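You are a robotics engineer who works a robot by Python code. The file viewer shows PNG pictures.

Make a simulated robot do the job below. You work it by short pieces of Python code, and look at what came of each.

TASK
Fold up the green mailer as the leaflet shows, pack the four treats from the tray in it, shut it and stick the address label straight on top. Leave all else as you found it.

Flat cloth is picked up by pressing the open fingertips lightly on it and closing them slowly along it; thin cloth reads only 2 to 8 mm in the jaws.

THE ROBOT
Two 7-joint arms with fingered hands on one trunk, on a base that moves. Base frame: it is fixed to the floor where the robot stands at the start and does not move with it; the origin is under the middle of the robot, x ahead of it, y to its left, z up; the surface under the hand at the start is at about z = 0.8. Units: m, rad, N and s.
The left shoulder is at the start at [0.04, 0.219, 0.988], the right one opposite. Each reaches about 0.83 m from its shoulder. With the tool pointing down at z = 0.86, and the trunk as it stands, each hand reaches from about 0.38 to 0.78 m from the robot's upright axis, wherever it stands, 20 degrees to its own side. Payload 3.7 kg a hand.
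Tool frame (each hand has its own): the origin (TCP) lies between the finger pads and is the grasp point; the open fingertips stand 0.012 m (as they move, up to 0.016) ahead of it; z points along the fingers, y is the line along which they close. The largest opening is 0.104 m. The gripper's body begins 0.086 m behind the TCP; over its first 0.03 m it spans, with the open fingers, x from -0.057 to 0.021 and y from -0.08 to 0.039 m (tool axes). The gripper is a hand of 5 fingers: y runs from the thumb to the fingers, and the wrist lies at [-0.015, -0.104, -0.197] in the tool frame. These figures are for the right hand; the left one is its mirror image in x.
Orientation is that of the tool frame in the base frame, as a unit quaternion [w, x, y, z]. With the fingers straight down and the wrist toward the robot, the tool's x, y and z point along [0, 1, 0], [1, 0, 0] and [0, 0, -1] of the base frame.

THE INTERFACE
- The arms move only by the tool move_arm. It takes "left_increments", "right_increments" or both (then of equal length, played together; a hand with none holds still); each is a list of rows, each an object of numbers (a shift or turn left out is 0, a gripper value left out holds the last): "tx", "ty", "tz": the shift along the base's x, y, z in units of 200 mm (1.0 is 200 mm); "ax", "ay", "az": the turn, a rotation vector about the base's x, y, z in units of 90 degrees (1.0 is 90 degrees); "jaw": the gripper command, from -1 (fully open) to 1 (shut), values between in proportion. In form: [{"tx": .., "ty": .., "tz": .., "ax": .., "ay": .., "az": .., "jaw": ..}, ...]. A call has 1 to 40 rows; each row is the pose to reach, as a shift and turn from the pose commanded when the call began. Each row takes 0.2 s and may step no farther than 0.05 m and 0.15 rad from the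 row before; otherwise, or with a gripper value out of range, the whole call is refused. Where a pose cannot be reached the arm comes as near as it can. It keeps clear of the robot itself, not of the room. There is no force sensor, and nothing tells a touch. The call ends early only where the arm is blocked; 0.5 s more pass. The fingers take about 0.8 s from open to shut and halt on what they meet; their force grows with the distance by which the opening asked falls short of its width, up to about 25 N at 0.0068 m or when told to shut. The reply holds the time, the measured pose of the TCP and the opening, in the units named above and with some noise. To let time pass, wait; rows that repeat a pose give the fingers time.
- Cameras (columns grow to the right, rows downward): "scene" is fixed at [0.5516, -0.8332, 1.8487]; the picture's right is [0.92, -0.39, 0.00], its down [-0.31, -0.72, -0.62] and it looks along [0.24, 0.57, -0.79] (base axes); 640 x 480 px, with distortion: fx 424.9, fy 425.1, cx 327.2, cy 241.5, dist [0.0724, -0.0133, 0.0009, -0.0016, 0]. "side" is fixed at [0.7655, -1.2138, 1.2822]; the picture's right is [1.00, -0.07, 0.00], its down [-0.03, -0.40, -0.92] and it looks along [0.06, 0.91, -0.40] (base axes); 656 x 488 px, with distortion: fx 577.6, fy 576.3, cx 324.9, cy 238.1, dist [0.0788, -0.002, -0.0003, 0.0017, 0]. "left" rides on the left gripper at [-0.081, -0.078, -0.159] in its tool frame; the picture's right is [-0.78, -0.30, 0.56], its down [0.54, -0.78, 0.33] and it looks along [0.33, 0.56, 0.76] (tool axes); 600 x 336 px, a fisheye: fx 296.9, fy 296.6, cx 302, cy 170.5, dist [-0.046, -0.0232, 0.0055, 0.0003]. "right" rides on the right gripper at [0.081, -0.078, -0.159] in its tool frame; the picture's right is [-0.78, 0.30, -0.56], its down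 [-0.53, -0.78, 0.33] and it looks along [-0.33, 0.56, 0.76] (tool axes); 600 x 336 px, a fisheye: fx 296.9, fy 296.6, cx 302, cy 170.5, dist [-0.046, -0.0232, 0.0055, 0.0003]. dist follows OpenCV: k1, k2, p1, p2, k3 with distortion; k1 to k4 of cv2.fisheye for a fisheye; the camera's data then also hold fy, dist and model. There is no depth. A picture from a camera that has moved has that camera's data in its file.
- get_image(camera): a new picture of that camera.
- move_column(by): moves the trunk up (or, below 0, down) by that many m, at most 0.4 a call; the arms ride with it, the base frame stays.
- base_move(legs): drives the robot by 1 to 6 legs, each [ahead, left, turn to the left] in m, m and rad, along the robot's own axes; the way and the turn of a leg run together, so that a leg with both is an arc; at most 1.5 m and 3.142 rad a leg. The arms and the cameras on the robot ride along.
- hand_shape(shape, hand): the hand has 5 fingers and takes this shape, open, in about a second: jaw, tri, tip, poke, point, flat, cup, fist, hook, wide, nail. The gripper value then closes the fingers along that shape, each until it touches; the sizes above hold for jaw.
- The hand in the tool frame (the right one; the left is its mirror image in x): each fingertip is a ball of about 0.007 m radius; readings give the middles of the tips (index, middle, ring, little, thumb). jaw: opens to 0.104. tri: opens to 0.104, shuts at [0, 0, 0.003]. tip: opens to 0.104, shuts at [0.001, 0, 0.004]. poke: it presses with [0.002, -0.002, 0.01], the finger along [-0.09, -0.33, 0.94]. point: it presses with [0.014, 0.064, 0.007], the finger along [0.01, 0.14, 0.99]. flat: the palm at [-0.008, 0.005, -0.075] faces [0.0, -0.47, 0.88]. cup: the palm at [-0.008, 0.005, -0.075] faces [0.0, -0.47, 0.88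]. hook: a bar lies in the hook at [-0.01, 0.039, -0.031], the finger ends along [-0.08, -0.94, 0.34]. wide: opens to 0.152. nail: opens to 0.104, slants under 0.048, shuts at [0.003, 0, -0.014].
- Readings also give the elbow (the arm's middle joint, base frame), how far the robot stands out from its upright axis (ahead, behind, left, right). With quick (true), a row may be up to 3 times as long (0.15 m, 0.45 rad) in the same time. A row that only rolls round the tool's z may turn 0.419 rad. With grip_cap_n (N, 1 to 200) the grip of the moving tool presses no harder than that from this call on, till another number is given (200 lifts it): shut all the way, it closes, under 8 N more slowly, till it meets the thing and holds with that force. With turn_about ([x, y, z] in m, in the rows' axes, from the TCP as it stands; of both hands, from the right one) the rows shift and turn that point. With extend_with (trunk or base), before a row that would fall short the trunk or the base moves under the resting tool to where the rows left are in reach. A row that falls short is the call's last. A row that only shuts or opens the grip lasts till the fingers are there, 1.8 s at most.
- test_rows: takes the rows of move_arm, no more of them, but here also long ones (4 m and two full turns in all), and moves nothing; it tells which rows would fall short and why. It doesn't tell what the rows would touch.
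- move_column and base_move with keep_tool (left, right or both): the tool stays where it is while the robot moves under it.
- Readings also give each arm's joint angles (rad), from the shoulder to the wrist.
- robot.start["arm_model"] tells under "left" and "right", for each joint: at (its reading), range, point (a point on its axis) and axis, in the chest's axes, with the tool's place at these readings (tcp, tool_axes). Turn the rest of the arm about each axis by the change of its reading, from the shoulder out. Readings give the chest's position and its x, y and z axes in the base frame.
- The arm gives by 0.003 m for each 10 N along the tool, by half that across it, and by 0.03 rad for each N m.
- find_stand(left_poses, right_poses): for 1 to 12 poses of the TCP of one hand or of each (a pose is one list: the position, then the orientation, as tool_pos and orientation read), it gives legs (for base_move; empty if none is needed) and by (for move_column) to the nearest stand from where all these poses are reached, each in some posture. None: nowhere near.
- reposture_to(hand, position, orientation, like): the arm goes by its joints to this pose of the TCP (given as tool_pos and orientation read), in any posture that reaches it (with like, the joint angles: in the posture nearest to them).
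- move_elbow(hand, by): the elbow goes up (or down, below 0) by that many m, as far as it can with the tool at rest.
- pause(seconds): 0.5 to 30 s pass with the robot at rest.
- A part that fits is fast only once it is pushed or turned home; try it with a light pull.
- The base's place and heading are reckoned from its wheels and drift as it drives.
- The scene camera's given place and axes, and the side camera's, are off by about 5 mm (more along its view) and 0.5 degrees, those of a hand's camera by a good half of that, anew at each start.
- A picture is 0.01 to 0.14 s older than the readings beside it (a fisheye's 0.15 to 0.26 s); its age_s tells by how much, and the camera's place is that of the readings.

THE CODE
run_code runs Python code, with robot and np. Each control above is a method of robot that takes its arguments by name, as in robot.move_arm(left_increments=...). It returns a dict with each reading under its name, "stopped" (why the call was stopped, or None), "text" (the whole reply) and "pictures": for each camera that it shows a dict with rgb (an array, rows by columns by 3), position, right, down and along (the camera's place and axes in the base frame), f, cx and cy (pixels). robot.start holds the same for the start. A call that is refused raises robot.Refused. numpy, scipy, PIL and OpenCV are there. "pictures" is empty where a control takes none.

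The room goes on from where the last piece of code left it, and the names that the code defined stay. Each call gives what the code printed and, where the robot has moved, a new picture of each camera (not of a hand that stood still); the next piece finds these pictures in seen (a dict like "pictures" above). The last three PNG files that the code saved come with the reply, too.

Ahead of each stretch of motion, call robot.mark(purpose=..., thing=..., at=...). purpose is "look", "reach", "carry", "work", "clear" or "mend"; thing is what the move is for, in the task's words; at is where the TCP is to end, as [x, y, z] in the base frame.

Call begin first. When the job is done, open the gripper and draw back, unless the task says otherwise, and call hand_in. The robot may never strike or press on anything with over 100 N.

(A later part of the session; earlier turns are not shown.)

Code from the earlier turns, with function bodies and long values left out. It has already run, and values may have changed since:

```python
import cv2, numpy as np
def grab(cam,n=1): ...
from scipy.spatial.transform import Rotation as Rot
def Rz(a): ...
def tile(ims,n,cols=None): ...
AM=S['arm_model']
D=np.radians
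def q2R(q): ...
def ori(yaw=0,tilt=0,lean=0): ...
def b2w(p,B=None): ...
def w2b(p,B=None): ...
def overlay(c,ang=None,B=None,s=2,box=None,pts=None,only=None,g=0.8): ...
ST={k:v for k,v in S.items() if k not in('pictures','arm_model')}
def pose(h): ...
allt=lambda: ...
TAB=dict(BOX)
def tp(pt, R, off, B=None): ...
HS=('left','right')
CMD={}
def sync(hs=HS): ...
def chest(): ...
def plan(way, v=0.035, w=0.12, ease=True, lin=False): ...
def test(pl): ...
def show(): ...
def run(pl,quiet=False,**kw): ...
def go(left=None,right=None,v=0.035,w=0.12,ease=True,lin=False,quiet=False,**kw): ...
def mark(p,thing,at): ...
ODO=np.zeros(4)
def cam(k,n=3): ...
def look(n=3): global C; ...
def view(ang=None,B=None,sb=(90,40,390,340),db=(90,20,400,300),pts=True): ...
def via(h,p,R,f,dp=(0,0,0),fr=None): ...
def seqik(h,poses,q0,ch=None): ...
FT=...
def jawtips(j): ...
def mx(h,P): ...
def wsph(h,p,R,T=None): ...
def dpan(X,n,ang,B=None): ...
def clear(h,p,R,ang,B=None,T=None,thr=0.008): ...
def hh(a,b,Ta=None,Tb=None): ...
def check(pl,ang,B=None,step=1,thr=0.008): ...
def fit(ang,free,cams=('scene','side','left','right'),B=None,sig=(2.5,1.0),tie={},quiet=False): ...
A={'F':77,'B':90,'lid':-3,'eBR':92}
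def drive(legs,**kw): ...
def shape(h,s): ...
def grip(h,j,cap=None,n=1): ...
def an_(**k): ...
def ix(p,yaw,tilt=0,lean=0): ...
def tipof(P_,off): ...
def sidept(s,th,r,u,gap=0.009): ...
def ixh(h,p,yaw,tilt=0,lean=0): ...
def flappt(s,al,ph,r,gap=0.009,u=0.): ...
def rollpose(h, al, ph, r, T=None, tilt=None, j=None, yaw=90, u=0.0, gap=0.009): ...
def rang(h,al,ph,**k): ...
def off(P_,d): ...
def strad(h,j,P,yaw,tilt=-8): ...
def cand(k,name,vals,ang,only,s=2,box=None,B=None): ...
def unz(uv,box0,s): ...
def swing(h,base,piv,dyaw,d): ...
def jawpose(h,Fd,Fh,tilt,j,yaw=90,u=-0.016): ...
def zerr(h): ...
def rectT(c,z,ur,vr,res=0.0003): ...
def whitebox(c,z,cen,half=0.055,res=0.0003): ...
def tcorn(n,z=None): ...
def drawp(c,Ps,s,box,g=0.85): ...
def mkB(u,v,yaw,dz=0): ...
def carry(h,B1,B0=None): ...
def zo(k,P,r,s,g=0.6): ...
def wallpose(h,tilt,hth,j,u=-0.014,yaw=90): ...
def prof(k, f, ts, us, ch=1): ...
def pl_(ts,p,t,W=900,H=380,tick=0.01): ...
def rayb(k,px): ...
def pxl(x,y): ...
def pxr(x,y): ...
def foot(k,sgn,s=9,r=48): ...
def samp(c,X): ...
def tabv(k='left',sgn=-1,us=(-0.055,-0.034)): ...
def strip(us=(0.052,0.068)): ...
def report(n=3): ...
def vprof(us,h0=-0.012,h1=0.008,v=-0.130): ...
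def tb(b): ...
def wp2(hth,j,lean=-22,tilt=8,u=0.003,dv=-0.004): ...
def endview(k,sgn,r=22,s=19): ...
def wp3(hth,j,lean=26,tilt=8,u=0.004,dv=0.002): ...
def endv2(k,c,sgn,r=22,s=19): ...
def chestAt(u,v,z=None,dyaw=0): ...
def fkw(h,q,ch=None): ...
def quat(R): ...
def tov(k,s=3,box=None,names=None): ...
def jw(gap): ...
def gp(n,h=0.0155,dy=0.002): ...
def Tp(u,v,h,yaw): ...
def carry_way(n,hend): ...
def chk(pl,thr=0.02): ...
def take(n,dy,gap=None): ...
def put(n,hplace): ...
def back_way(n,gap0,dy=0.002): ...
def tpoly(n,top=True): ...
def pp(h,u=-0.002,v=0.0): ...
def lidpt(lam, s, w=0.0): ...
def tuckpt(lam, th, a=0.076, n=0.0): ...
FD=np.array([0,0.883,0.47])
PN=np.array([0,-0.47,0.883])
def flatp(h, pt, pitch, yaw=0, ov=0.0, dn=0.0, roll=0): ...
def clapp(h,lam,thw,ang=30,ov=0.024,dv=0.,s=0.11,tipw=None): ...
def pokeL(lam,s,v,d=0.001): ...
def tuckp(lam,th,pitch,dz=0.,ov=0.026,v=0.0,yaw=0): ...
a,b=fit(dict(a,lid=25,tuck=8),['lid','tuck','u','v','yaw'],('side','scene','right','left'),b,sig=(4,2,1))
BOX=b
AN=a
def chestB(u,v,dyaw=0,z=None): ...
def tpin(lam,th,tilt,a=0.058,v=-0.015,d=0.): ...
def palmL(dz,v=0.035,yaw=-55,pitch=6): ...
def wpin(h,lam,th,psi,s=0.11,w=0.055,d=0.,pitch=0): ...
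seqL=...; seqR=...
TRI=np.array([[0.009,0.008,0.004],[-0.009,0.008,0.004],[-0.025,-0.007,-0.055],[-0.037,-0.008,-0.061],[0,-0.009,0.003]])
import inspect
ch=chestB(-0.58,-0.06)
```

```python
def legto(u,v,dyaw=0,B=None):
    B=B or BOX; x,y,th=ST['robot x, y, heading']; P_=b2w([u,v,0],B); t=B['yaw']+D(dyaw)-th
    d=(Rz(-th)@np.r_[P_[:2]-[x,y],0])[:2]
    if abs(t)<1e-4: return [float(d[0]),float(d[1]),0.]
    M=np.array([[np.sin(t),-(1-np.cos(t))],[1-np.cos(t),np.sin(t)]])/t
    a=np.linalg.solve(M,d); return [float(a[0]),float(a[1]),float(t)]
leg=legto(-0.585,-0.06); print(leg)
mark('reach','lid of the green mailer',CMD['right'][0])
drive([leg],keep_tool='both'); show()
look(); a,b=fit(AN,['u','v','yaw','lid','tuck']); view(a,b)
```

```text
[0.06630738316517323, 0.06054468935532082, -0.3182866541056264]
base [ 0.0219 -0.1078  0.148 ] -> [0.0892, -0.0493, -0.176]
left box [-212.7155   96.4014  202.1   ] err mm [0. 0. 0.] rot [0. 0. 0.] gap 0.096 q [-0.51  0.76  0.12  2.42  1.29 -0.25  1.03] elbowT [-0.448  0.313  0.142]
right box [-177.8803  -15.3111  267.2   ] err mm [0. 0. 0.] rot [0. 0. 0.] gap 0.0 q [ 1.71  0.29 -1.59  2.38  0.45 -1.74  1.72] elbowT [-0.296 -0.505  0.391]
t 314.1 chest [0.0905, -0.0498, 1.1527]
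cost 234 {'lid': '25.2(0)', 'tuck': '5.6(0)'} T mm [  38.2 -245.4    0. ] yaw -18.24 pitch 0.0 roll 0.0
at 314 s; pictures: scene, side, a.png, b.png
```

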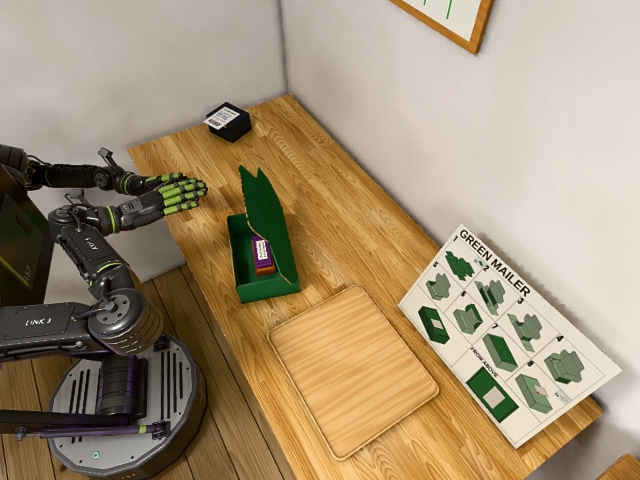

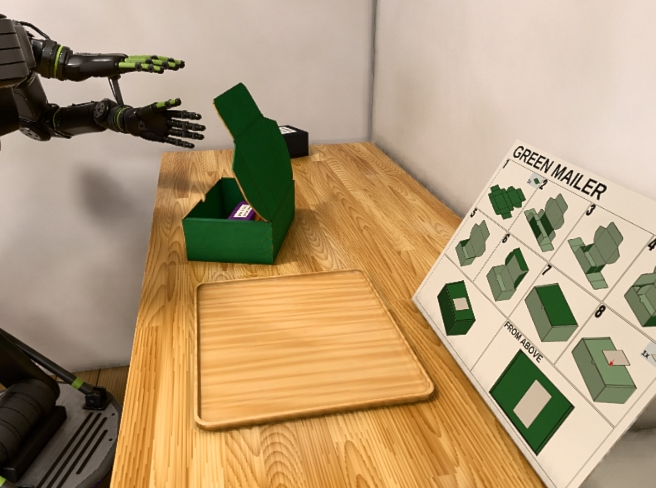

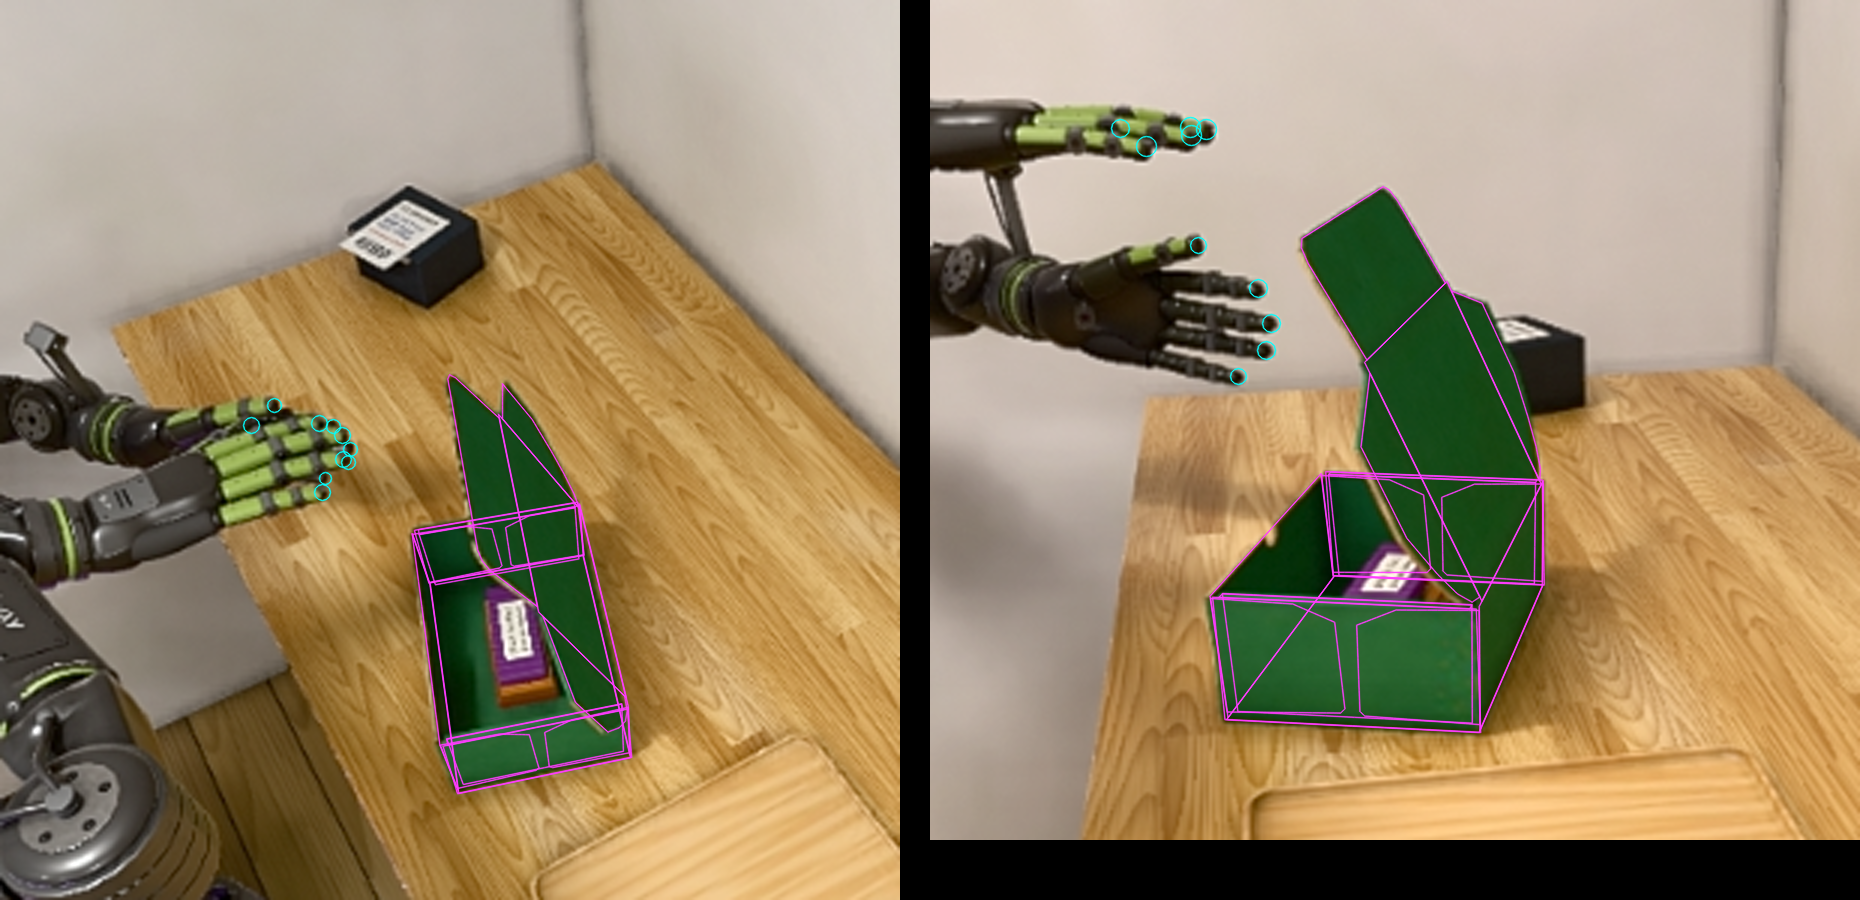

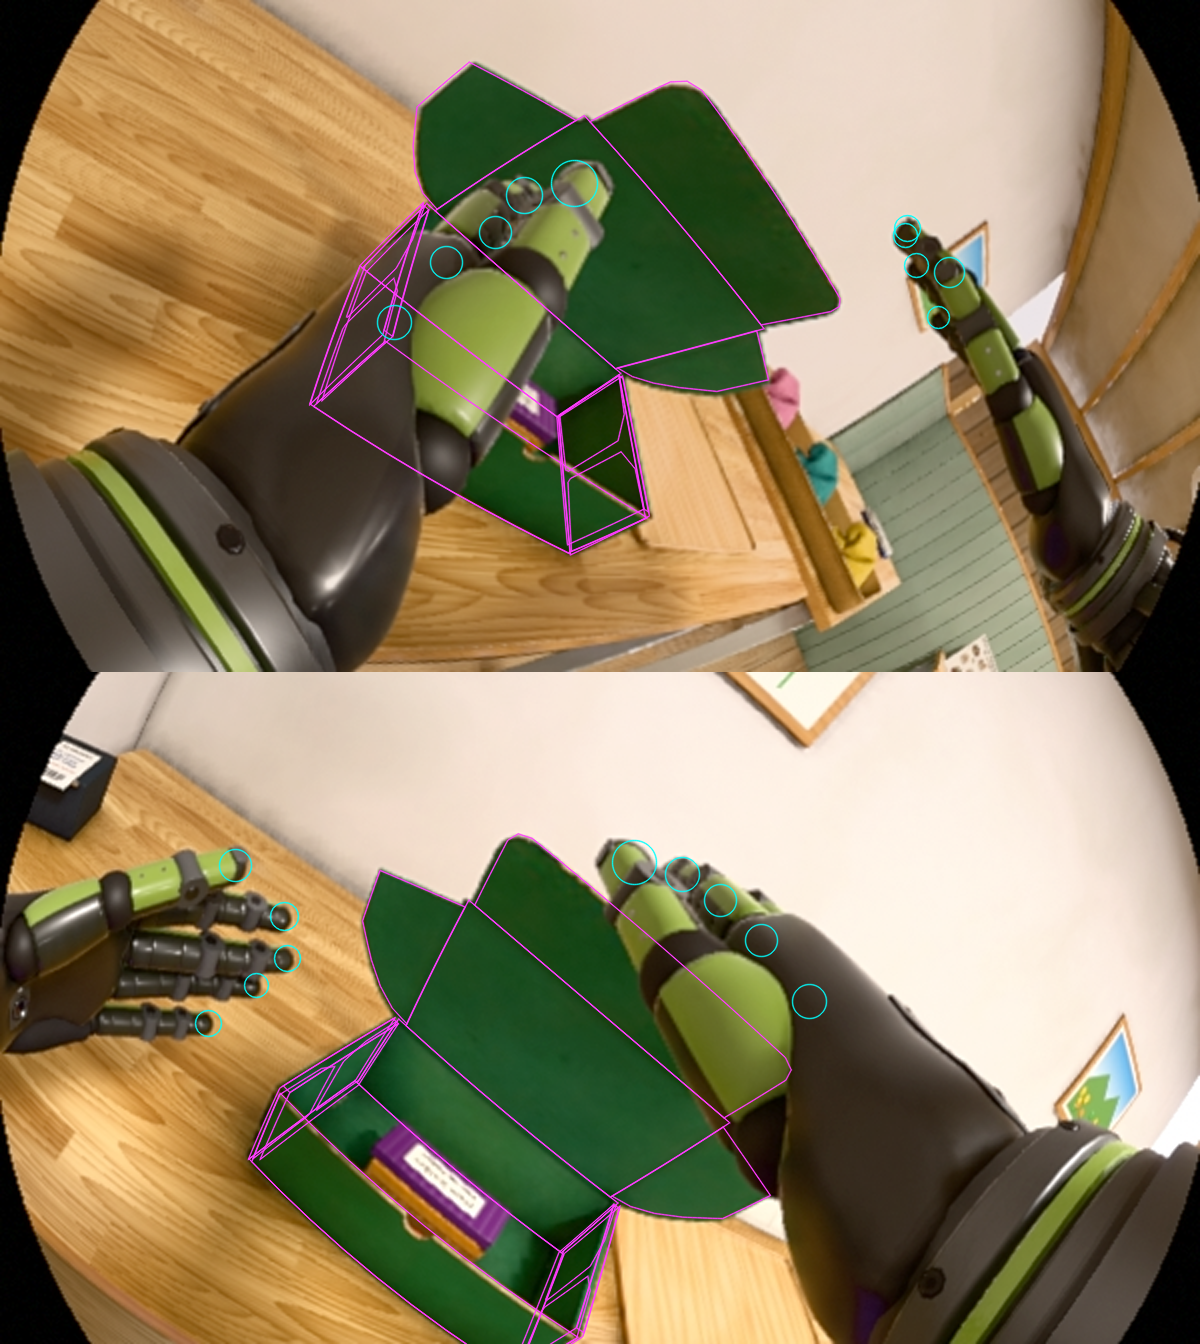

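```python
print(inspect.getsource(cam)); print(ODO)
for h in HS:
    r=robot.get_image(camera=h); c=r['pictures'][h]; p,R=np.array(r[h+'_tool_pos']),q2R(r[h+'_orientation'])
    print(h, R.T@(np.array(c['position'])-p), R.T@np.array(c['along']), p, pose(h)[0])
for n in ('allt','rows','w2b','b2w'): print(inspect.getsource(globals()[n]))
```

```text
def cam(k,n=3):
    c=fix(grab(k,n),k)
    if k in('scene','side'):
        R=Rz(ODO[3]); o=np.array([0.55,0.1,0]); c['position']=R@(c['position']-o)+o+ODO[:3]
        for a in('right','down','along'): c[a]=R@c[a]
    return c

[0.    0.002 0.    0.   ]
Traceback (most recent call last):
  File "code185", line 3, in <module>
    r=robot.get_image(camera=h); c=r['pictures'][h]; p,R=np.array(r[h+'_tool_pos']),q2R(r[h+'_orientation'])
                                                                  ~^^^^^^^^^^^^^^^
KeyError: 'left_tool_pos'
at 314 s; pictures: none, as the robot has not moved
```

```python
for h in HS:
    c=grab(h,1); p,R=pose(h)
    print(h, R.T@(np.array(c['position'])-p), R.T@np.array(c['along']))
```

```text
left [-0.0809 -0.0788 -0.1585] [0.331  0.5581 0.7609]
right [ 0.0825 -0.0802 -0.1591] [-0.334   0.5556  0.7614]
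at 314 s; pictures: none, as the robot has not moved
```

```python
look(4)
for cams in (('scene','side'),('left','right'),('left',),('right',)):
    a,b=fit(AN,['u','v','yaw'] if len(cams)==2 else ['u','v'],cams); print(cams,w2b([b['x'],b['y'],b['z']])*1000)
tile([overlay(C['scene'],None,None,s=5,box=(130,150,230,230),pts=allt()),overlay(C['side'],None,None,s=5,box=(110,40,230,160),pts=allt())],'a.png')
```

```text
cost 175 {} T mm [  38.8 -243.3    0. ] yaw -18.12 pitch 0.0 roll 0.0
('scene', 'side') [0. 0. 0.]
cost 53 {} T mm [  38.1 -246.8    0. ] yaw -18.66 pitch 0.0 roll 0.0
('left', 'right') [ 0.4394 -3.6017  0.    ]
cost 19 {} T mm [  40.5 -251.4    0. ] yaw -18.12 pitch 0.0 roll 0.0
('left',) [ 4.1185 -7.2203  0.    ]
cost 30 {} T mm [  39.3 -244.3    0. ] yaw -18.12 pitch 0.0 roll 0.0
('right',) [ 0.7447 -0.8658  0.    ]
at 314 s; pictures: a.png
```

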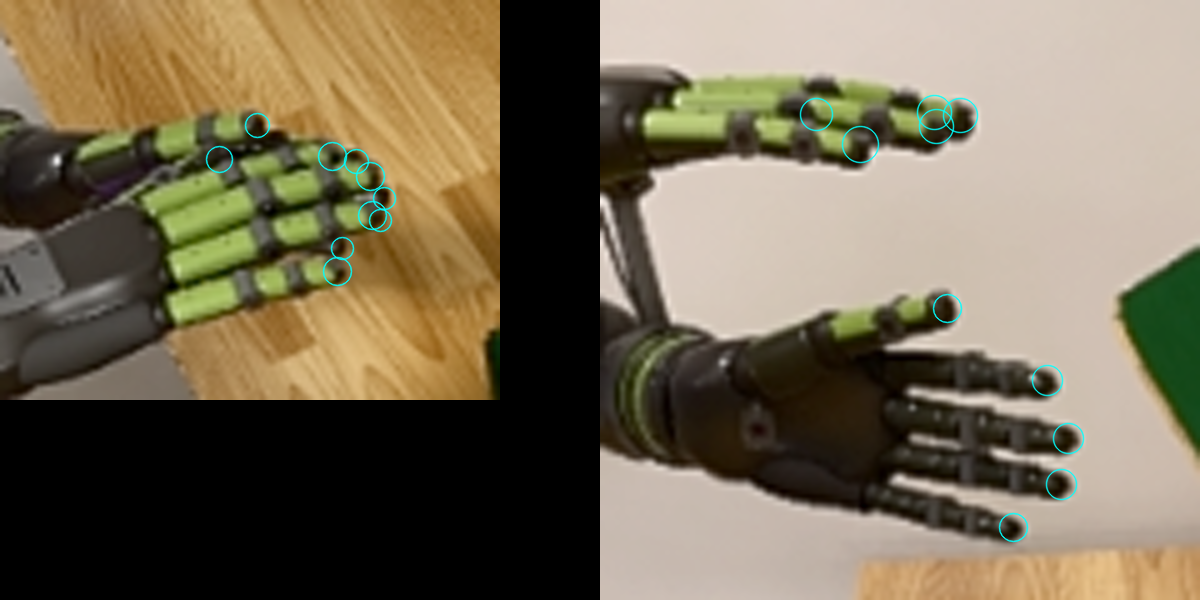

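```python
ODO[:]=0
look(3); a,b=fit(AN,['u','v','yaw','lid','tuck']); BOX.update(b); AN.update(a)
mark('reach','tuck flap of the lid',tpin(24,5,32)[0])
shape('right','tri'); print(np.array(ST['right_fingertips'])); TRO=np.array(ST['right_fingertips']); show()
```

```text
cost 233 {'lid': '25.3(0)', 'tuck': '5.6(0)'} T mm [  38.1 -247.     0. ] yaw -18.24 pitch 0.0 roll 0.0
[[ 0.0092  0.0611  0.002 ]
 [-0.0088  0.0602  0.0037]
 [-0.0249 -0.0072 -0.0516]
 [-0.0369 -0.0092 -0.0542]
 [ 0.0068 -0.0532  0.0041]]
left box [-213.4943  100.0264  202.1   ] err mm [-0.15    0.2784  0.    ] rot [-0.11 -0.03  0.11] gap 0.096 q [-0.5   0.76  0.12  2.42  1.3  -0.25  1.03] elbowT [-0.449  0.314  0.143]
right box [-178.4617  -11.4165  267.2   ] err mm [-0.1843  0.4754  0.    ] rot [0. 0. 0.] gap 0.0969 q [ 1.71  0.29 -1.59  2.38  0.45 -1.74  1.72] elbowT [-0.296 -0.505  0.391]
t 315.0 chest [0.0903, -0.0496, 1.1527]
at 315 s; pictures: scene, right, side
```

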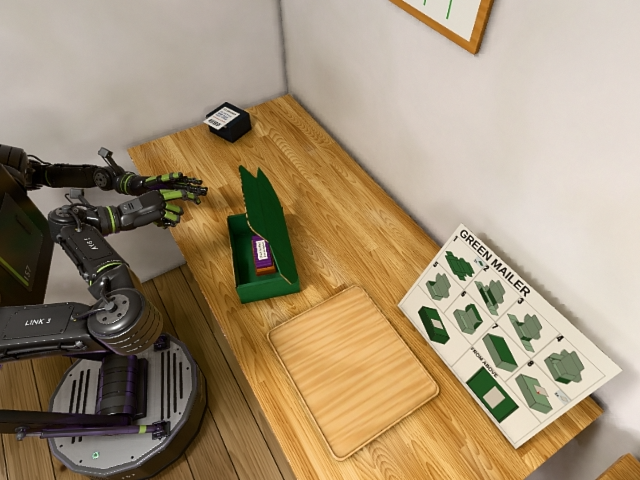

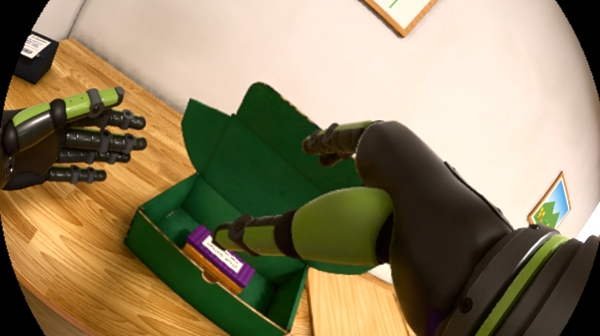

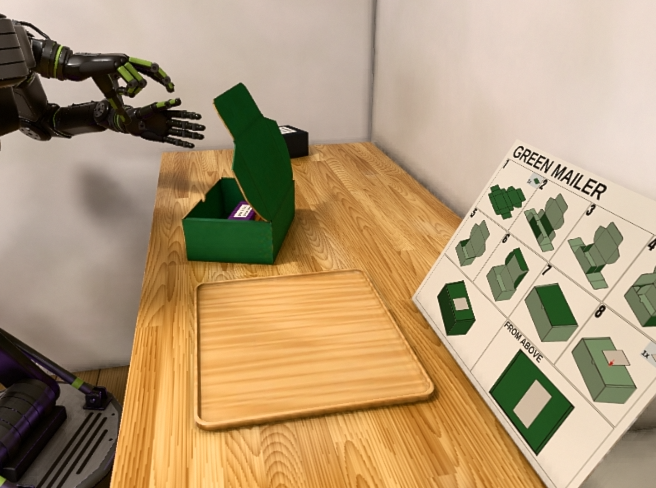

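```python
TRO=np.array([[0.009,0.06,0.003],[-0.009,0.06,0.004],[-0.025,-0.007,-0.055],[-0.037,-0.008,-0.061],[0,-0.06,0.002]])
def tipsR(h,j=None):
    if j is not None and ST[h+'_shape']=='jaw': return jawtips(j)
    if j is not None and ST[h+'_shape']=='tri': return TRO+(np.array(TRI)-TRO)*(j+1)/2
    return mx(h,ST[h+'_fingertips'])
print(ST['right_shape'],ST['left_shape'])
def back(ps,d): return (ps[0]-ps[1][:,2]*d,ps[1])
g=tpin(24,5.5,30,a=0.058,v=-0.01)
pre=back(g,0.045)
Lp=palmL(0.014,v=0.035,yaw=-55,pitch=2)
print(w2b(g[0]),w2b(pre[0]),w2b(Lp[0]))
for pitch in(0,2,6):
    p,R=palmL(0,pitch=pitch); X,r,nm=wsph('left',p,R); d=dpan(X,'F',AN,None)-r; i=np.argsort(d)[:6]; print(pitch,[(nm[k],round(d[k]*1000,1),(w2b(X[k])*1000).round()) for k in i])
pl=plan({'left':[via('left',*Lp,0.55,(-0.01,0,0.02),0.75),Lp],'right':[via('right',*pre,0.55,(-0.02,0,0.03),0.6)+(-0.3,),pre+(0.05,)]},v=0.04,w=0.14)
check(pl,AN,thr=0.02); r=test(pl)
```

```text
tri flat
[-0.0119 -0.01    0.2832] [-0.0344 -0.01    0.3222] [-0.0748  0.0072  0.0274]
0 [('palm', np.float64(-7.3), array([-85.,  91.,  93.])), ('palm', np.float64(-5.7), array([-86.,  69.,  94.])), ('palm', np.float64(-4.9), array([-93., 100.,  93.])), ('palm', np.float64(-4.6), array([-91.,  16.,  92.])), ('palm', np.float64(-4.4), array([-78.,  82.,  93.])), ('palm', np.float64(-4.1), array([-89.,  47.,  94.]))]
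2 [('palm', np.float64(-5.7), array([-85.,  90.,  94.])), ('palm', np.float64(-5.1), array([-90.,  15.,  91.])), ('palm', np.float64(-4.8), array([-86.,  69.,  95.])), ('f0', np.float64(-4.6), array([-86.,   9.,  90.])), ('palm', np.float64(-3.8), array([-88.,  46.,  95.])), ('f0', np.float64(-3.6), array([-81.,   1.,  89.]))]
6 [('f0', np.float64(-6.0), array([-86.,   9.,  88.])), ('palm', np.float64(-6.0), array([-90.,  15.,  90.])), ('f0', np.float64(-5.2), array([-81.,   1.,  87.])), ('palm', np.float64(-3.2), array([-88.,  46.,  96.])), ('palm', np.float64(-3.1), array([-80.,  34.,  95.])), ('palm', np.float64(-2.9), array([-85.,  68.,  97.]))]
0 f0/f0 147  l:[] r:[]
1 th/f0 141  l:[] r:[]
2 th/f0 135  l:[] r:[]
3 th/f0 128  l:[] r:[]
4 f0/f0 122  l:[] r:[]
5 th/th 110  l:[] r:[]
6 th/th 98  l:[] r:[]
7 th/th 89  l:[] r:[]
8 th/th 86  l:[] r:[]
9 th/th 90  l:[] r:[]
10 th/th 106  l:[] r:[]
11 f0/th 135  l:[] r:[]
12 palm/th 164  l:[] r:[]
13 palm/th 176  l:['F-th 4', 'eFL-palm 18', 'oL-palm 19', 'sL-palm 18', 'iL-palm 18'] r:[]
TEST 14 rows: every row is in reach
left fingertips at the last pose, as now bent (base frame): [[0.624, -0.145, 0.894], [0.649, -0.145, 0.888], [0.666, -0.128, 0.894], [0.675, -0.096, 0.895], [0.579, -0.116, 0.896]]
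right fingertips at the last pose, as now bent (base frame): [[0.693, -0.097, 1.149], [0.691, -0.115, 1.149], [0.602, -0.115, 1.166], [0.597, -0.126, 1.169], [0.59, -0.087, 1.091]]
at 315 s; pictures: scene, right, side
```

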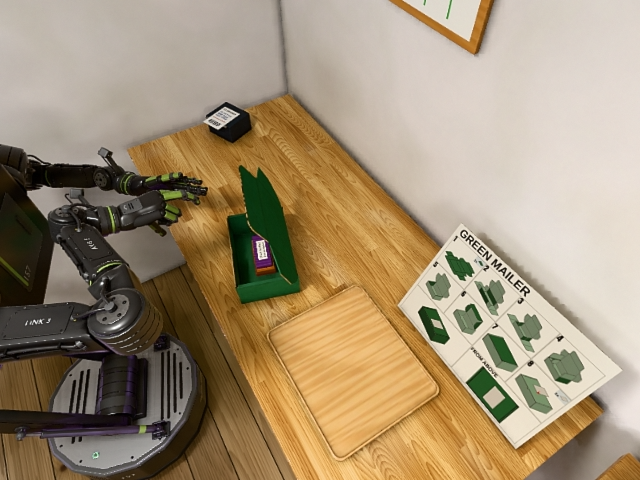

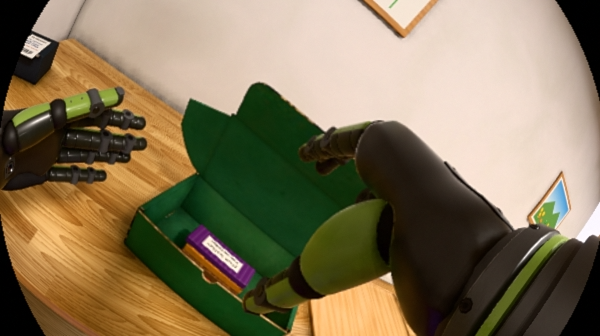

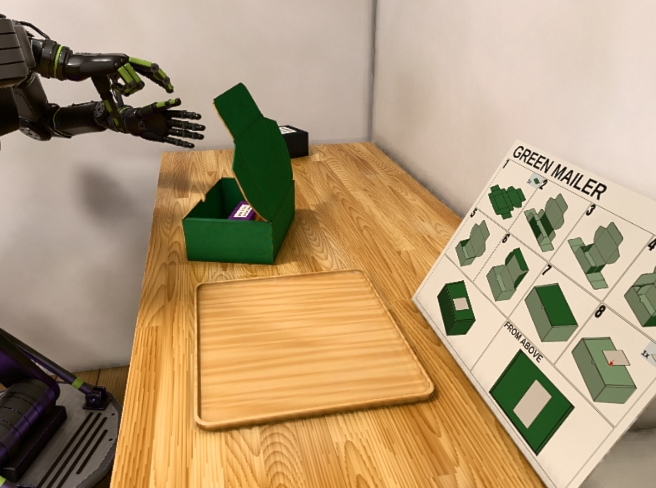

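```python
def palmL(dz,v=0.035,yaw=-55,pitch=6,du=0.,roll=0):
    return tp([-0.0845+du,v,0.083+dz],ori(yaw,28-pitch,roll),mx('left',[-0.008,0.005,-0.075]))
for yaw,du,v in((-55,-0.008,0.03),(-45,0,0.02),(-45,-0.005,0.02),(-35,0,0.01)):
  for pitch in(0,3):
    p,R=palmL(0,v,yaw,pitch,du); X,r,nm=wsph('left',p,R); d=dpan(X,'F',AN,None)-r; i=np.argsort(d)[:4]
    th=min(d[k] for k in range(len(d)) if nm[k]=='th')
    print(yaw,du,pitch,[(nm[k],round(d[k]*1000,1),(w2b(X[k])*1000).round()[1]) for k in i],'thumb %.0f'%(th*1000),hh((p,R),tpin(22,35,70),None,tipsR('right',1)),hh((p,R),tpin(-22,100,72),None,tipsR('right',1)))
  seqik('left',[('p',(p,R))],ST['left_joint angles'])
```

```text
-55 -0.008 0 [('palm', np.float64(-6.6), np.float64(77.0)), ('palm', np.float64(-4.8), np.float64(53.0)), ('palm', np.float64(-4.0), np.float64(86.0)), ('palm', np.float64(-3.9), np.float64(68.0))] thumb 5 wrist/cam 64 wrist/cam 54
-55 -0.008 3 [('f0', np.float64(-5.3), np.float64(-13.0)), ('palm', np.float64(-4.8), np.float64(76.0)), ('palm', np.float64(-4.0), np.float64(52.0)), ('f0', np.float64(-4.0), np.float64(-4.0))] thumb 5 wrist/cam 58 wrist/cam 48
p        [ 0.76  0.78 -1.15  1.74  1.2  -0.41 -0.23] err 0.000 elb [-0.2   0.22  0.18] wr [-0.08 -0.04  0.15]
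-45 0 0 [('th', np.float64(-8.8), np.float64(-40.0)), ('palm', np.float64(-6.5), np.float64(67.0)), ('th', np.float64(-6.3), np.float64(-48.0)), ('palm', np.float64(-6.1), np.float64(-0.0))] thumb -9 wrist/cam 46 wrist/cam 49
-45 0 3 [('th', np.float64(-8.6), np.float64(-40.0)), ('palm', np.float64(-6.8), np.float64(-0.0)), ('th', np.float64(-6.5), np.float64(-48.0)), ('th', np.float64(-5.0), np.float64(-32.0))] thumb -9 wrist/cam 39 wrist/cam 42
p        [ 0.54  0.64 -0.86  1.79  0.76 -0.59  0.06] err 0.000 elb [-0.23  0.2   0.13] wr [-0.1  -0.06  0.15]
-45 -0.005 0 [('th', np.float64(-7.5), np.float64(-48.0)), ('th', np.float64(-7.0), np.float64(-55.0)), ('palm', np.float64(-5.5), np.float64(60.0)), ('palm', np.float64(-4.9), np.float64(67.0))] thumb -8 wrist/cam 45 wrist/cam 51
-45 -0.005 3 [('th', np.float64(-7.3), np.float64(-48.0)), ('th', np.float64(-7.2), np.float64(-55.0)), ('f0', np.float64(-4.8), np.float64(-6.0)), ('palm', np.float64(-4.4), np.float64(-0.0))] thumb -7 wrist/cam 37 wrist/cam 45
p        [ 0.52  0.64 -0.85  1.81  0.75 -0.6   0.07] err 0.000 elb [-0.24  0.2   0.13] wr [-0.1  -0.06  0.15]
-35 0 0 [('th', np.float64(-9.4), np.float64(-36.0)), ('palm', np.float64(-6.4), np.float64(-10.0)), ('palm', np.float64(-5.9), np.float64(50.0)), ('th', np.float64(-5.8), np.float64(-43.0))] thumb -9 wrist/cam 30 wrist/cam 51
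-35 0 3 [('th', np.float64(-9.2), np.float64(-36.0)), ('palm', np.float64(-7.0), np.float64(-10.0)), ('th', np.float64(-6.0), np.float64(-42.0)), ('palm', np.float64(-4.6), np.float64(50.0))] thumb -9 wrist/cam 23 wrist/cam 44
p        [ 0.44  0.53 -0.77  1.84  0.41 -0.72  0.32] err 0.000 elb [-0.26  0.17  0.1 ] wr [-0.12 -0.09  0.15]
at 315 s; pictures: none, as the robot has not moved
```

```python
PL=lambda dz:palmL(dz,0.018,-60,2,-0.005)
p,R=PL(0); X,r,nm=wsph('left',p,R); d=dpan(X,'F',AN,None)-r; i=np.argsort(d)[:4]
print([(nm[k],round(d[k]*1000,1),(w2b(X[k])*1000).round()[1]) for k in i],'thumb',min(d[k] for k in range(len(d)) if nm[k]=='th'),hh((p,R),tpin(22,35,70),None,tipsR('right',1)),hh((p,R),tpin(-22,100,72),None,tipsR('right',1)))
Lp=PL(0.014)
pl=plan({'left':[via('left',*Lp,0.55,(-0.01,0,0.02),0.75),Lp],'right':[via('right',*pre,0.55,(-0.02,0,0.03),0.6)+(-0.3,),pre+(0.05,)]},v=0.04,w=0.14)
check(pl,AN,thr=0.012,step=3); r=test(pl)
if 'every row' in r['text']:
    mark('reach','front wall and tuck flap of the green mailer',g[0])
    run(pl); look(); view(AN)
```

```text
[('palm', np.float64(-5.7), np.float64(73.0)), ('f0', np.float64(-4.7), np.float64(-25.0)), ('palm', np.float64(-4.4), np.float64(51.0)), ('palm', np.float64(-3.8), np.float64(64.0))] thumb 0.008585924082567689 wrist/cam 62 wrist/cam 41
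0 f0/f0 146  l:[] r:[]
3 f0/f0 125  l:[] r:[]
6 th/th 92  l:[] r:[]
9 th/th 86  l:[] r:[]
12 palm/th 161  l:[] r:[]
13 palm/th 174  l:['F-palm 8'] r:[]
TEST 14 rows: every row is in reach
left fingertips at the last pose, as now bent (base frame): [[0.607, -0.163, 0.894], [0.632, -0.165, 0.888], [0.65, -0.15, 0.894], [0.662, -0.118, 0.895], [0.565, -0.13, 0.896]]
right fingertips at the last pose, as now bent (base frame): [[0.693, -0.097, 1.149], [0.691, -0.115, 1.149], [0.602, -0.115, 1.166], [0.597, -0.126, 1.169], [0.59, -0.087, 1.091]]
left box [-79.9323  -9.4891  26.8   ] err mm [ 2.304   1.092  -0.5986] rot [-0.42 -0.03 -0.18] gap 0.096 q [ 0.5   0.58 -0.68  1.72  1.28 -0.75 -0.59] elbowT [-0.238  0.181  0.122]
right box [-33.2458 -11.2074 320.3   ] err mm [ 1.1938 -1.2074 -1.9171] rot [-0.2   0.14  0.25] gap 0.0493 q [ 1.78  0.19 -1.5   1.78  0.62 -1.62  1.52] elbowT [-0.286 -0.478  0.418]
t 319.1 chest [0.0929, -0.0505, 1.1535]
at 319 s; pictures: scene, right, left, side, a.png, b.png
```

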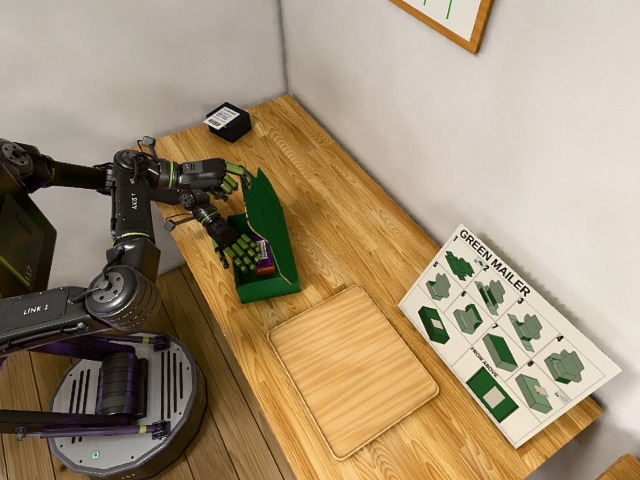

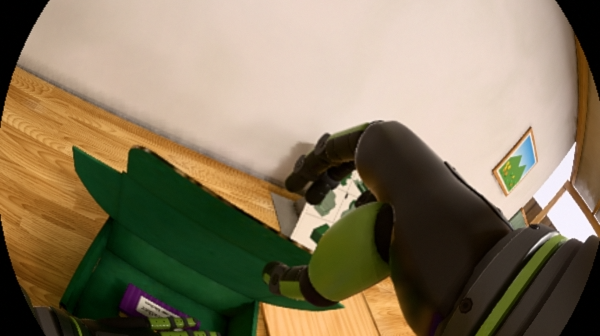

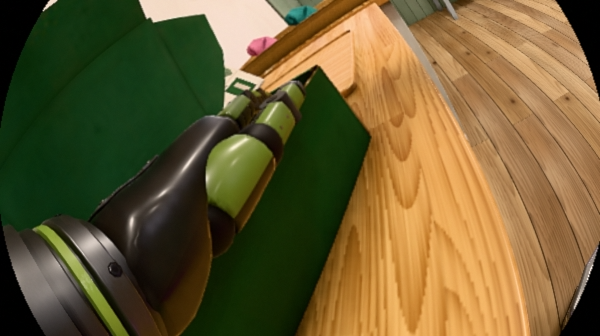

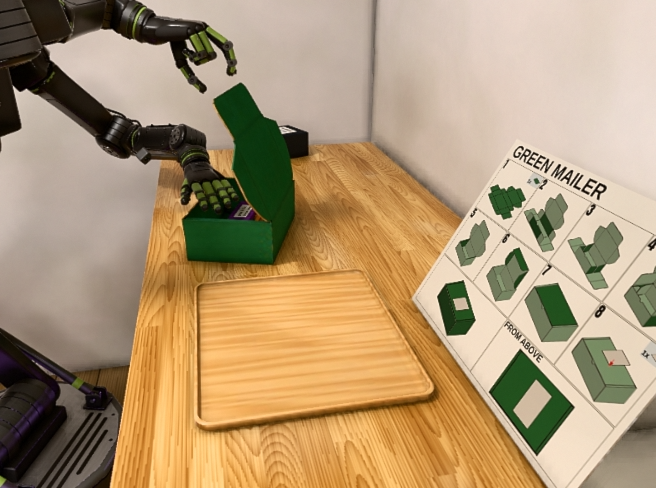

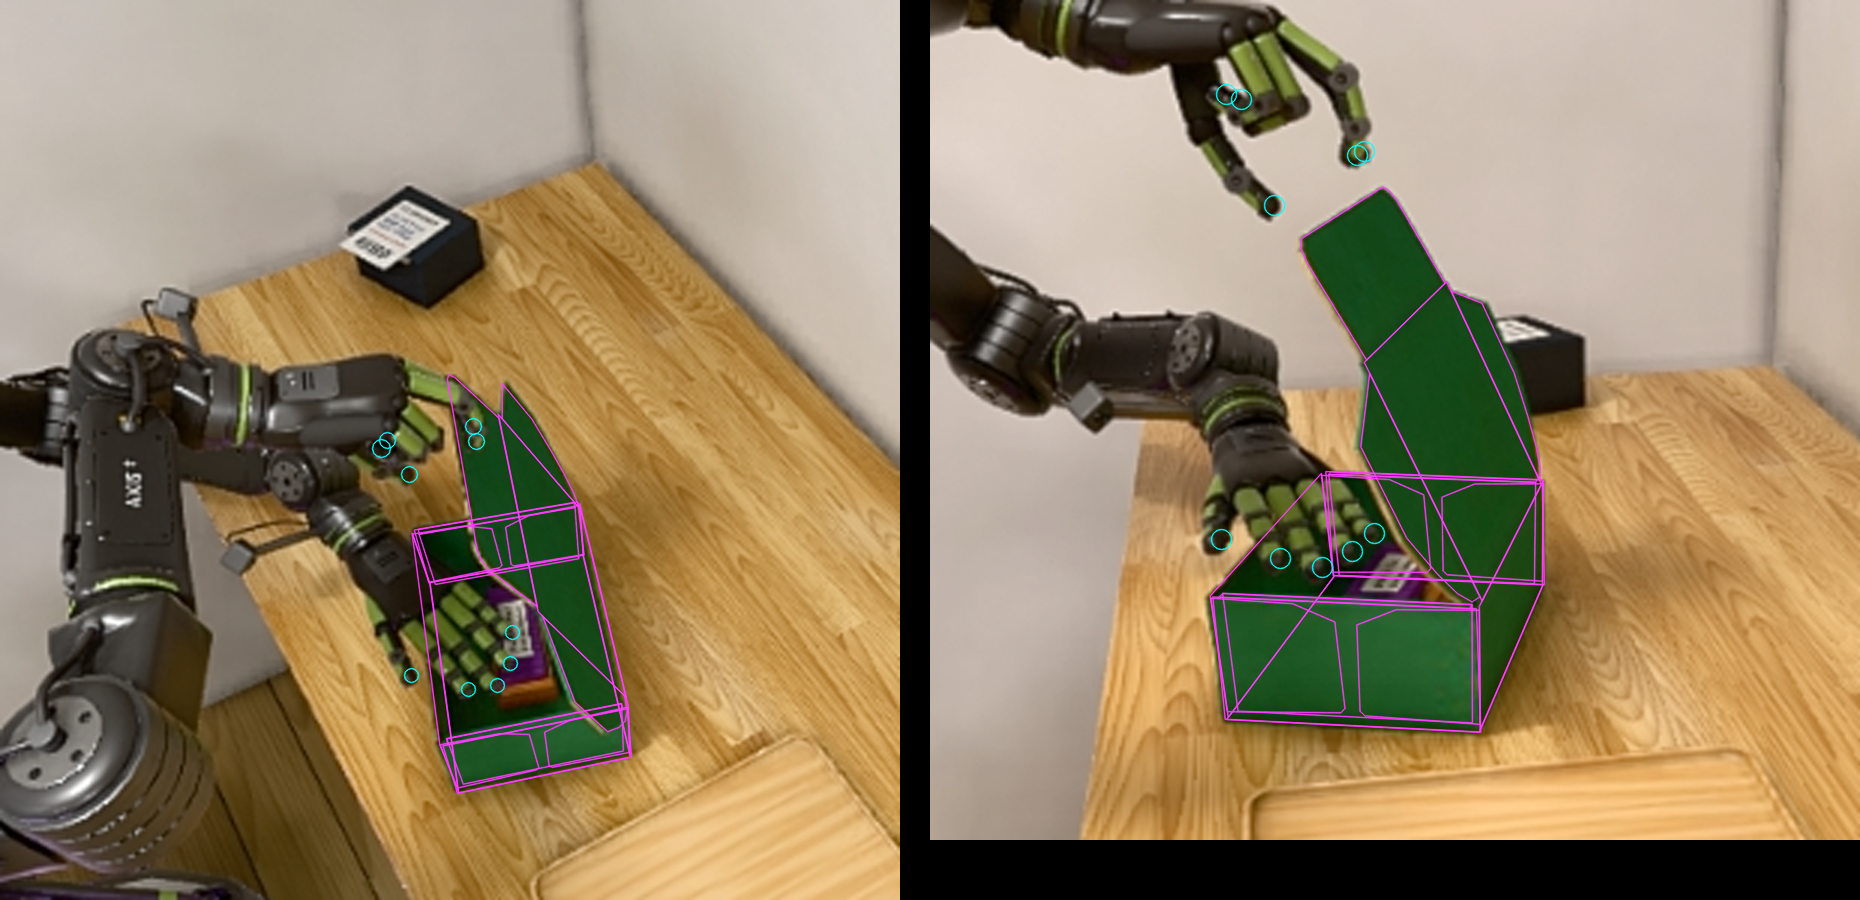

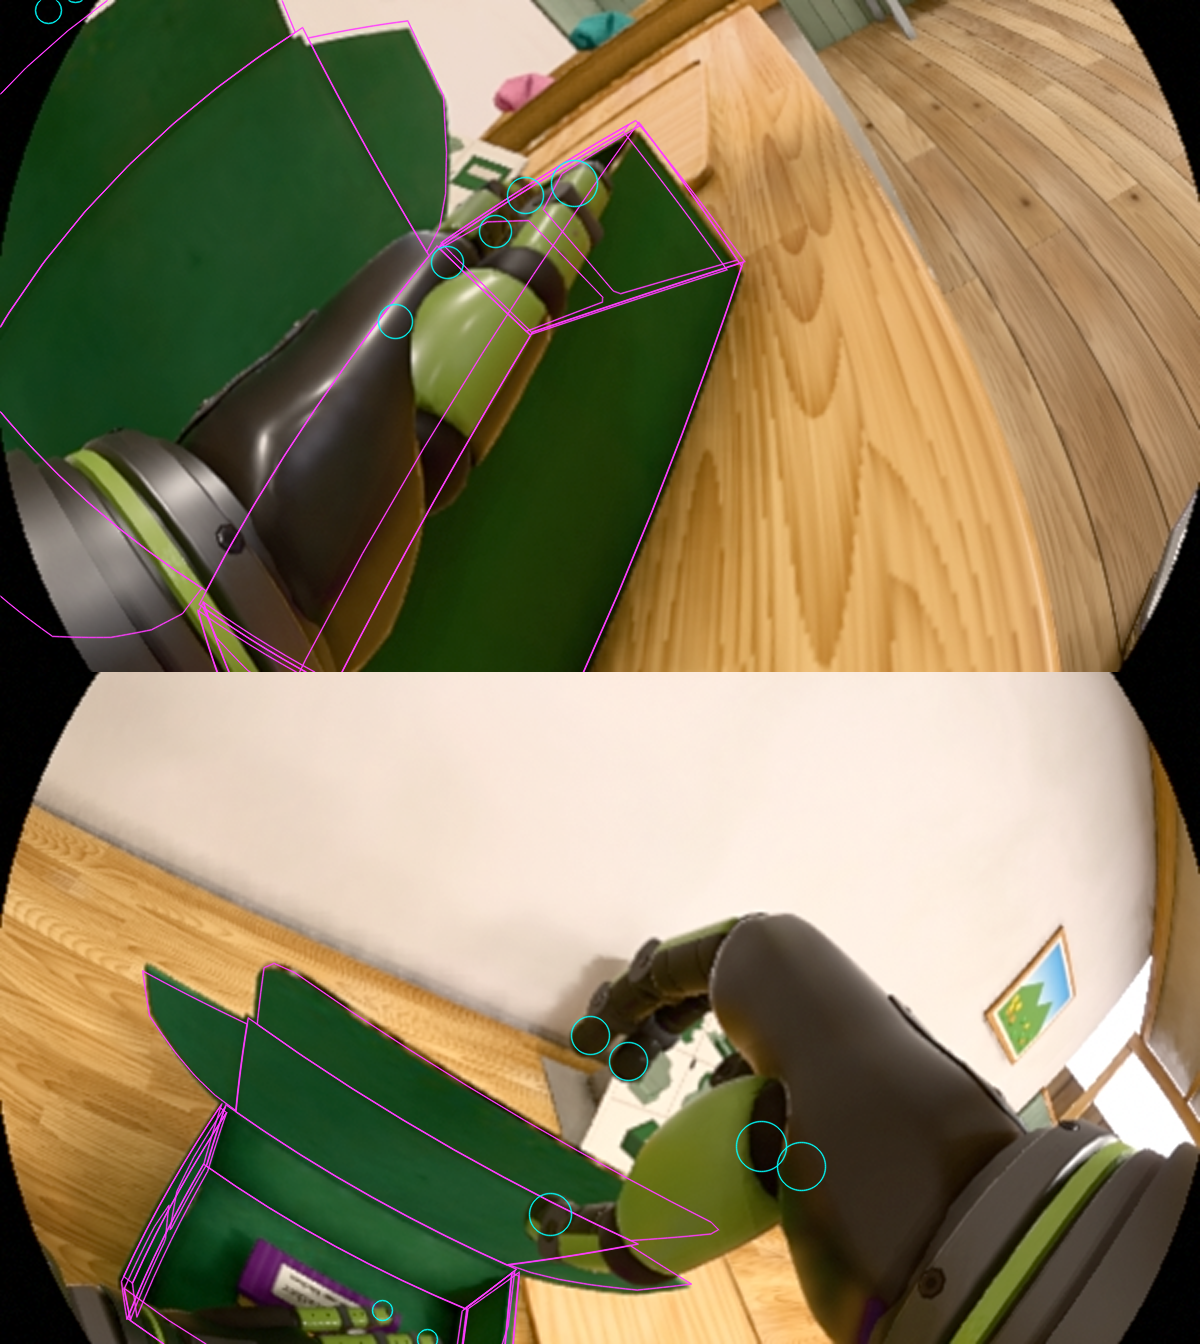

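```python
sync()
mark('reach','front wall and tuck flap of the green mailer',g[0])
go(left=[PL(0.001)],right=[g+(0.3,)],v=0.02)
print(np.array(ST['left_fingertips']))
look(); view(AN)
```

```text
left box [-85.4362 -12.2744  15.5   ] err mm [-3.1999 -1.6932  1.1014] rot [-0.02 -0.06 -0.38] gap 0.096 q [ 0.48  0.57 -0.69  1.7   1.27 -0.73 -0.6 ] elbowT [-0.243  0.182  0.119]
right box [-11.6484 -10.4927 282.8   ] err mm [ 0.2912 -0.4927 -0.446 ] rot [ 0.03 -0.38 -0.46] gap 0.0349 q [ 1.71  0.18 -1.57  1.73  0.54 -1.56  1.56] elbowT [-0.282 -0.477  0.4  ]
t 320.3 chest [0.0917, -0.0506, 1.1534]
[[-0.0122  0.0962 -0.0254]
 [ 0.0113  0.1032 -0.0153]
 [ 0.0332  0.0985 -0.0234]
 [ 0.0554  0.0758 -0.0359]
 [-0.0402  0.056  -0.0471]]
at 320 s; pictures: scene, right, left, side, a.png, b.png
```

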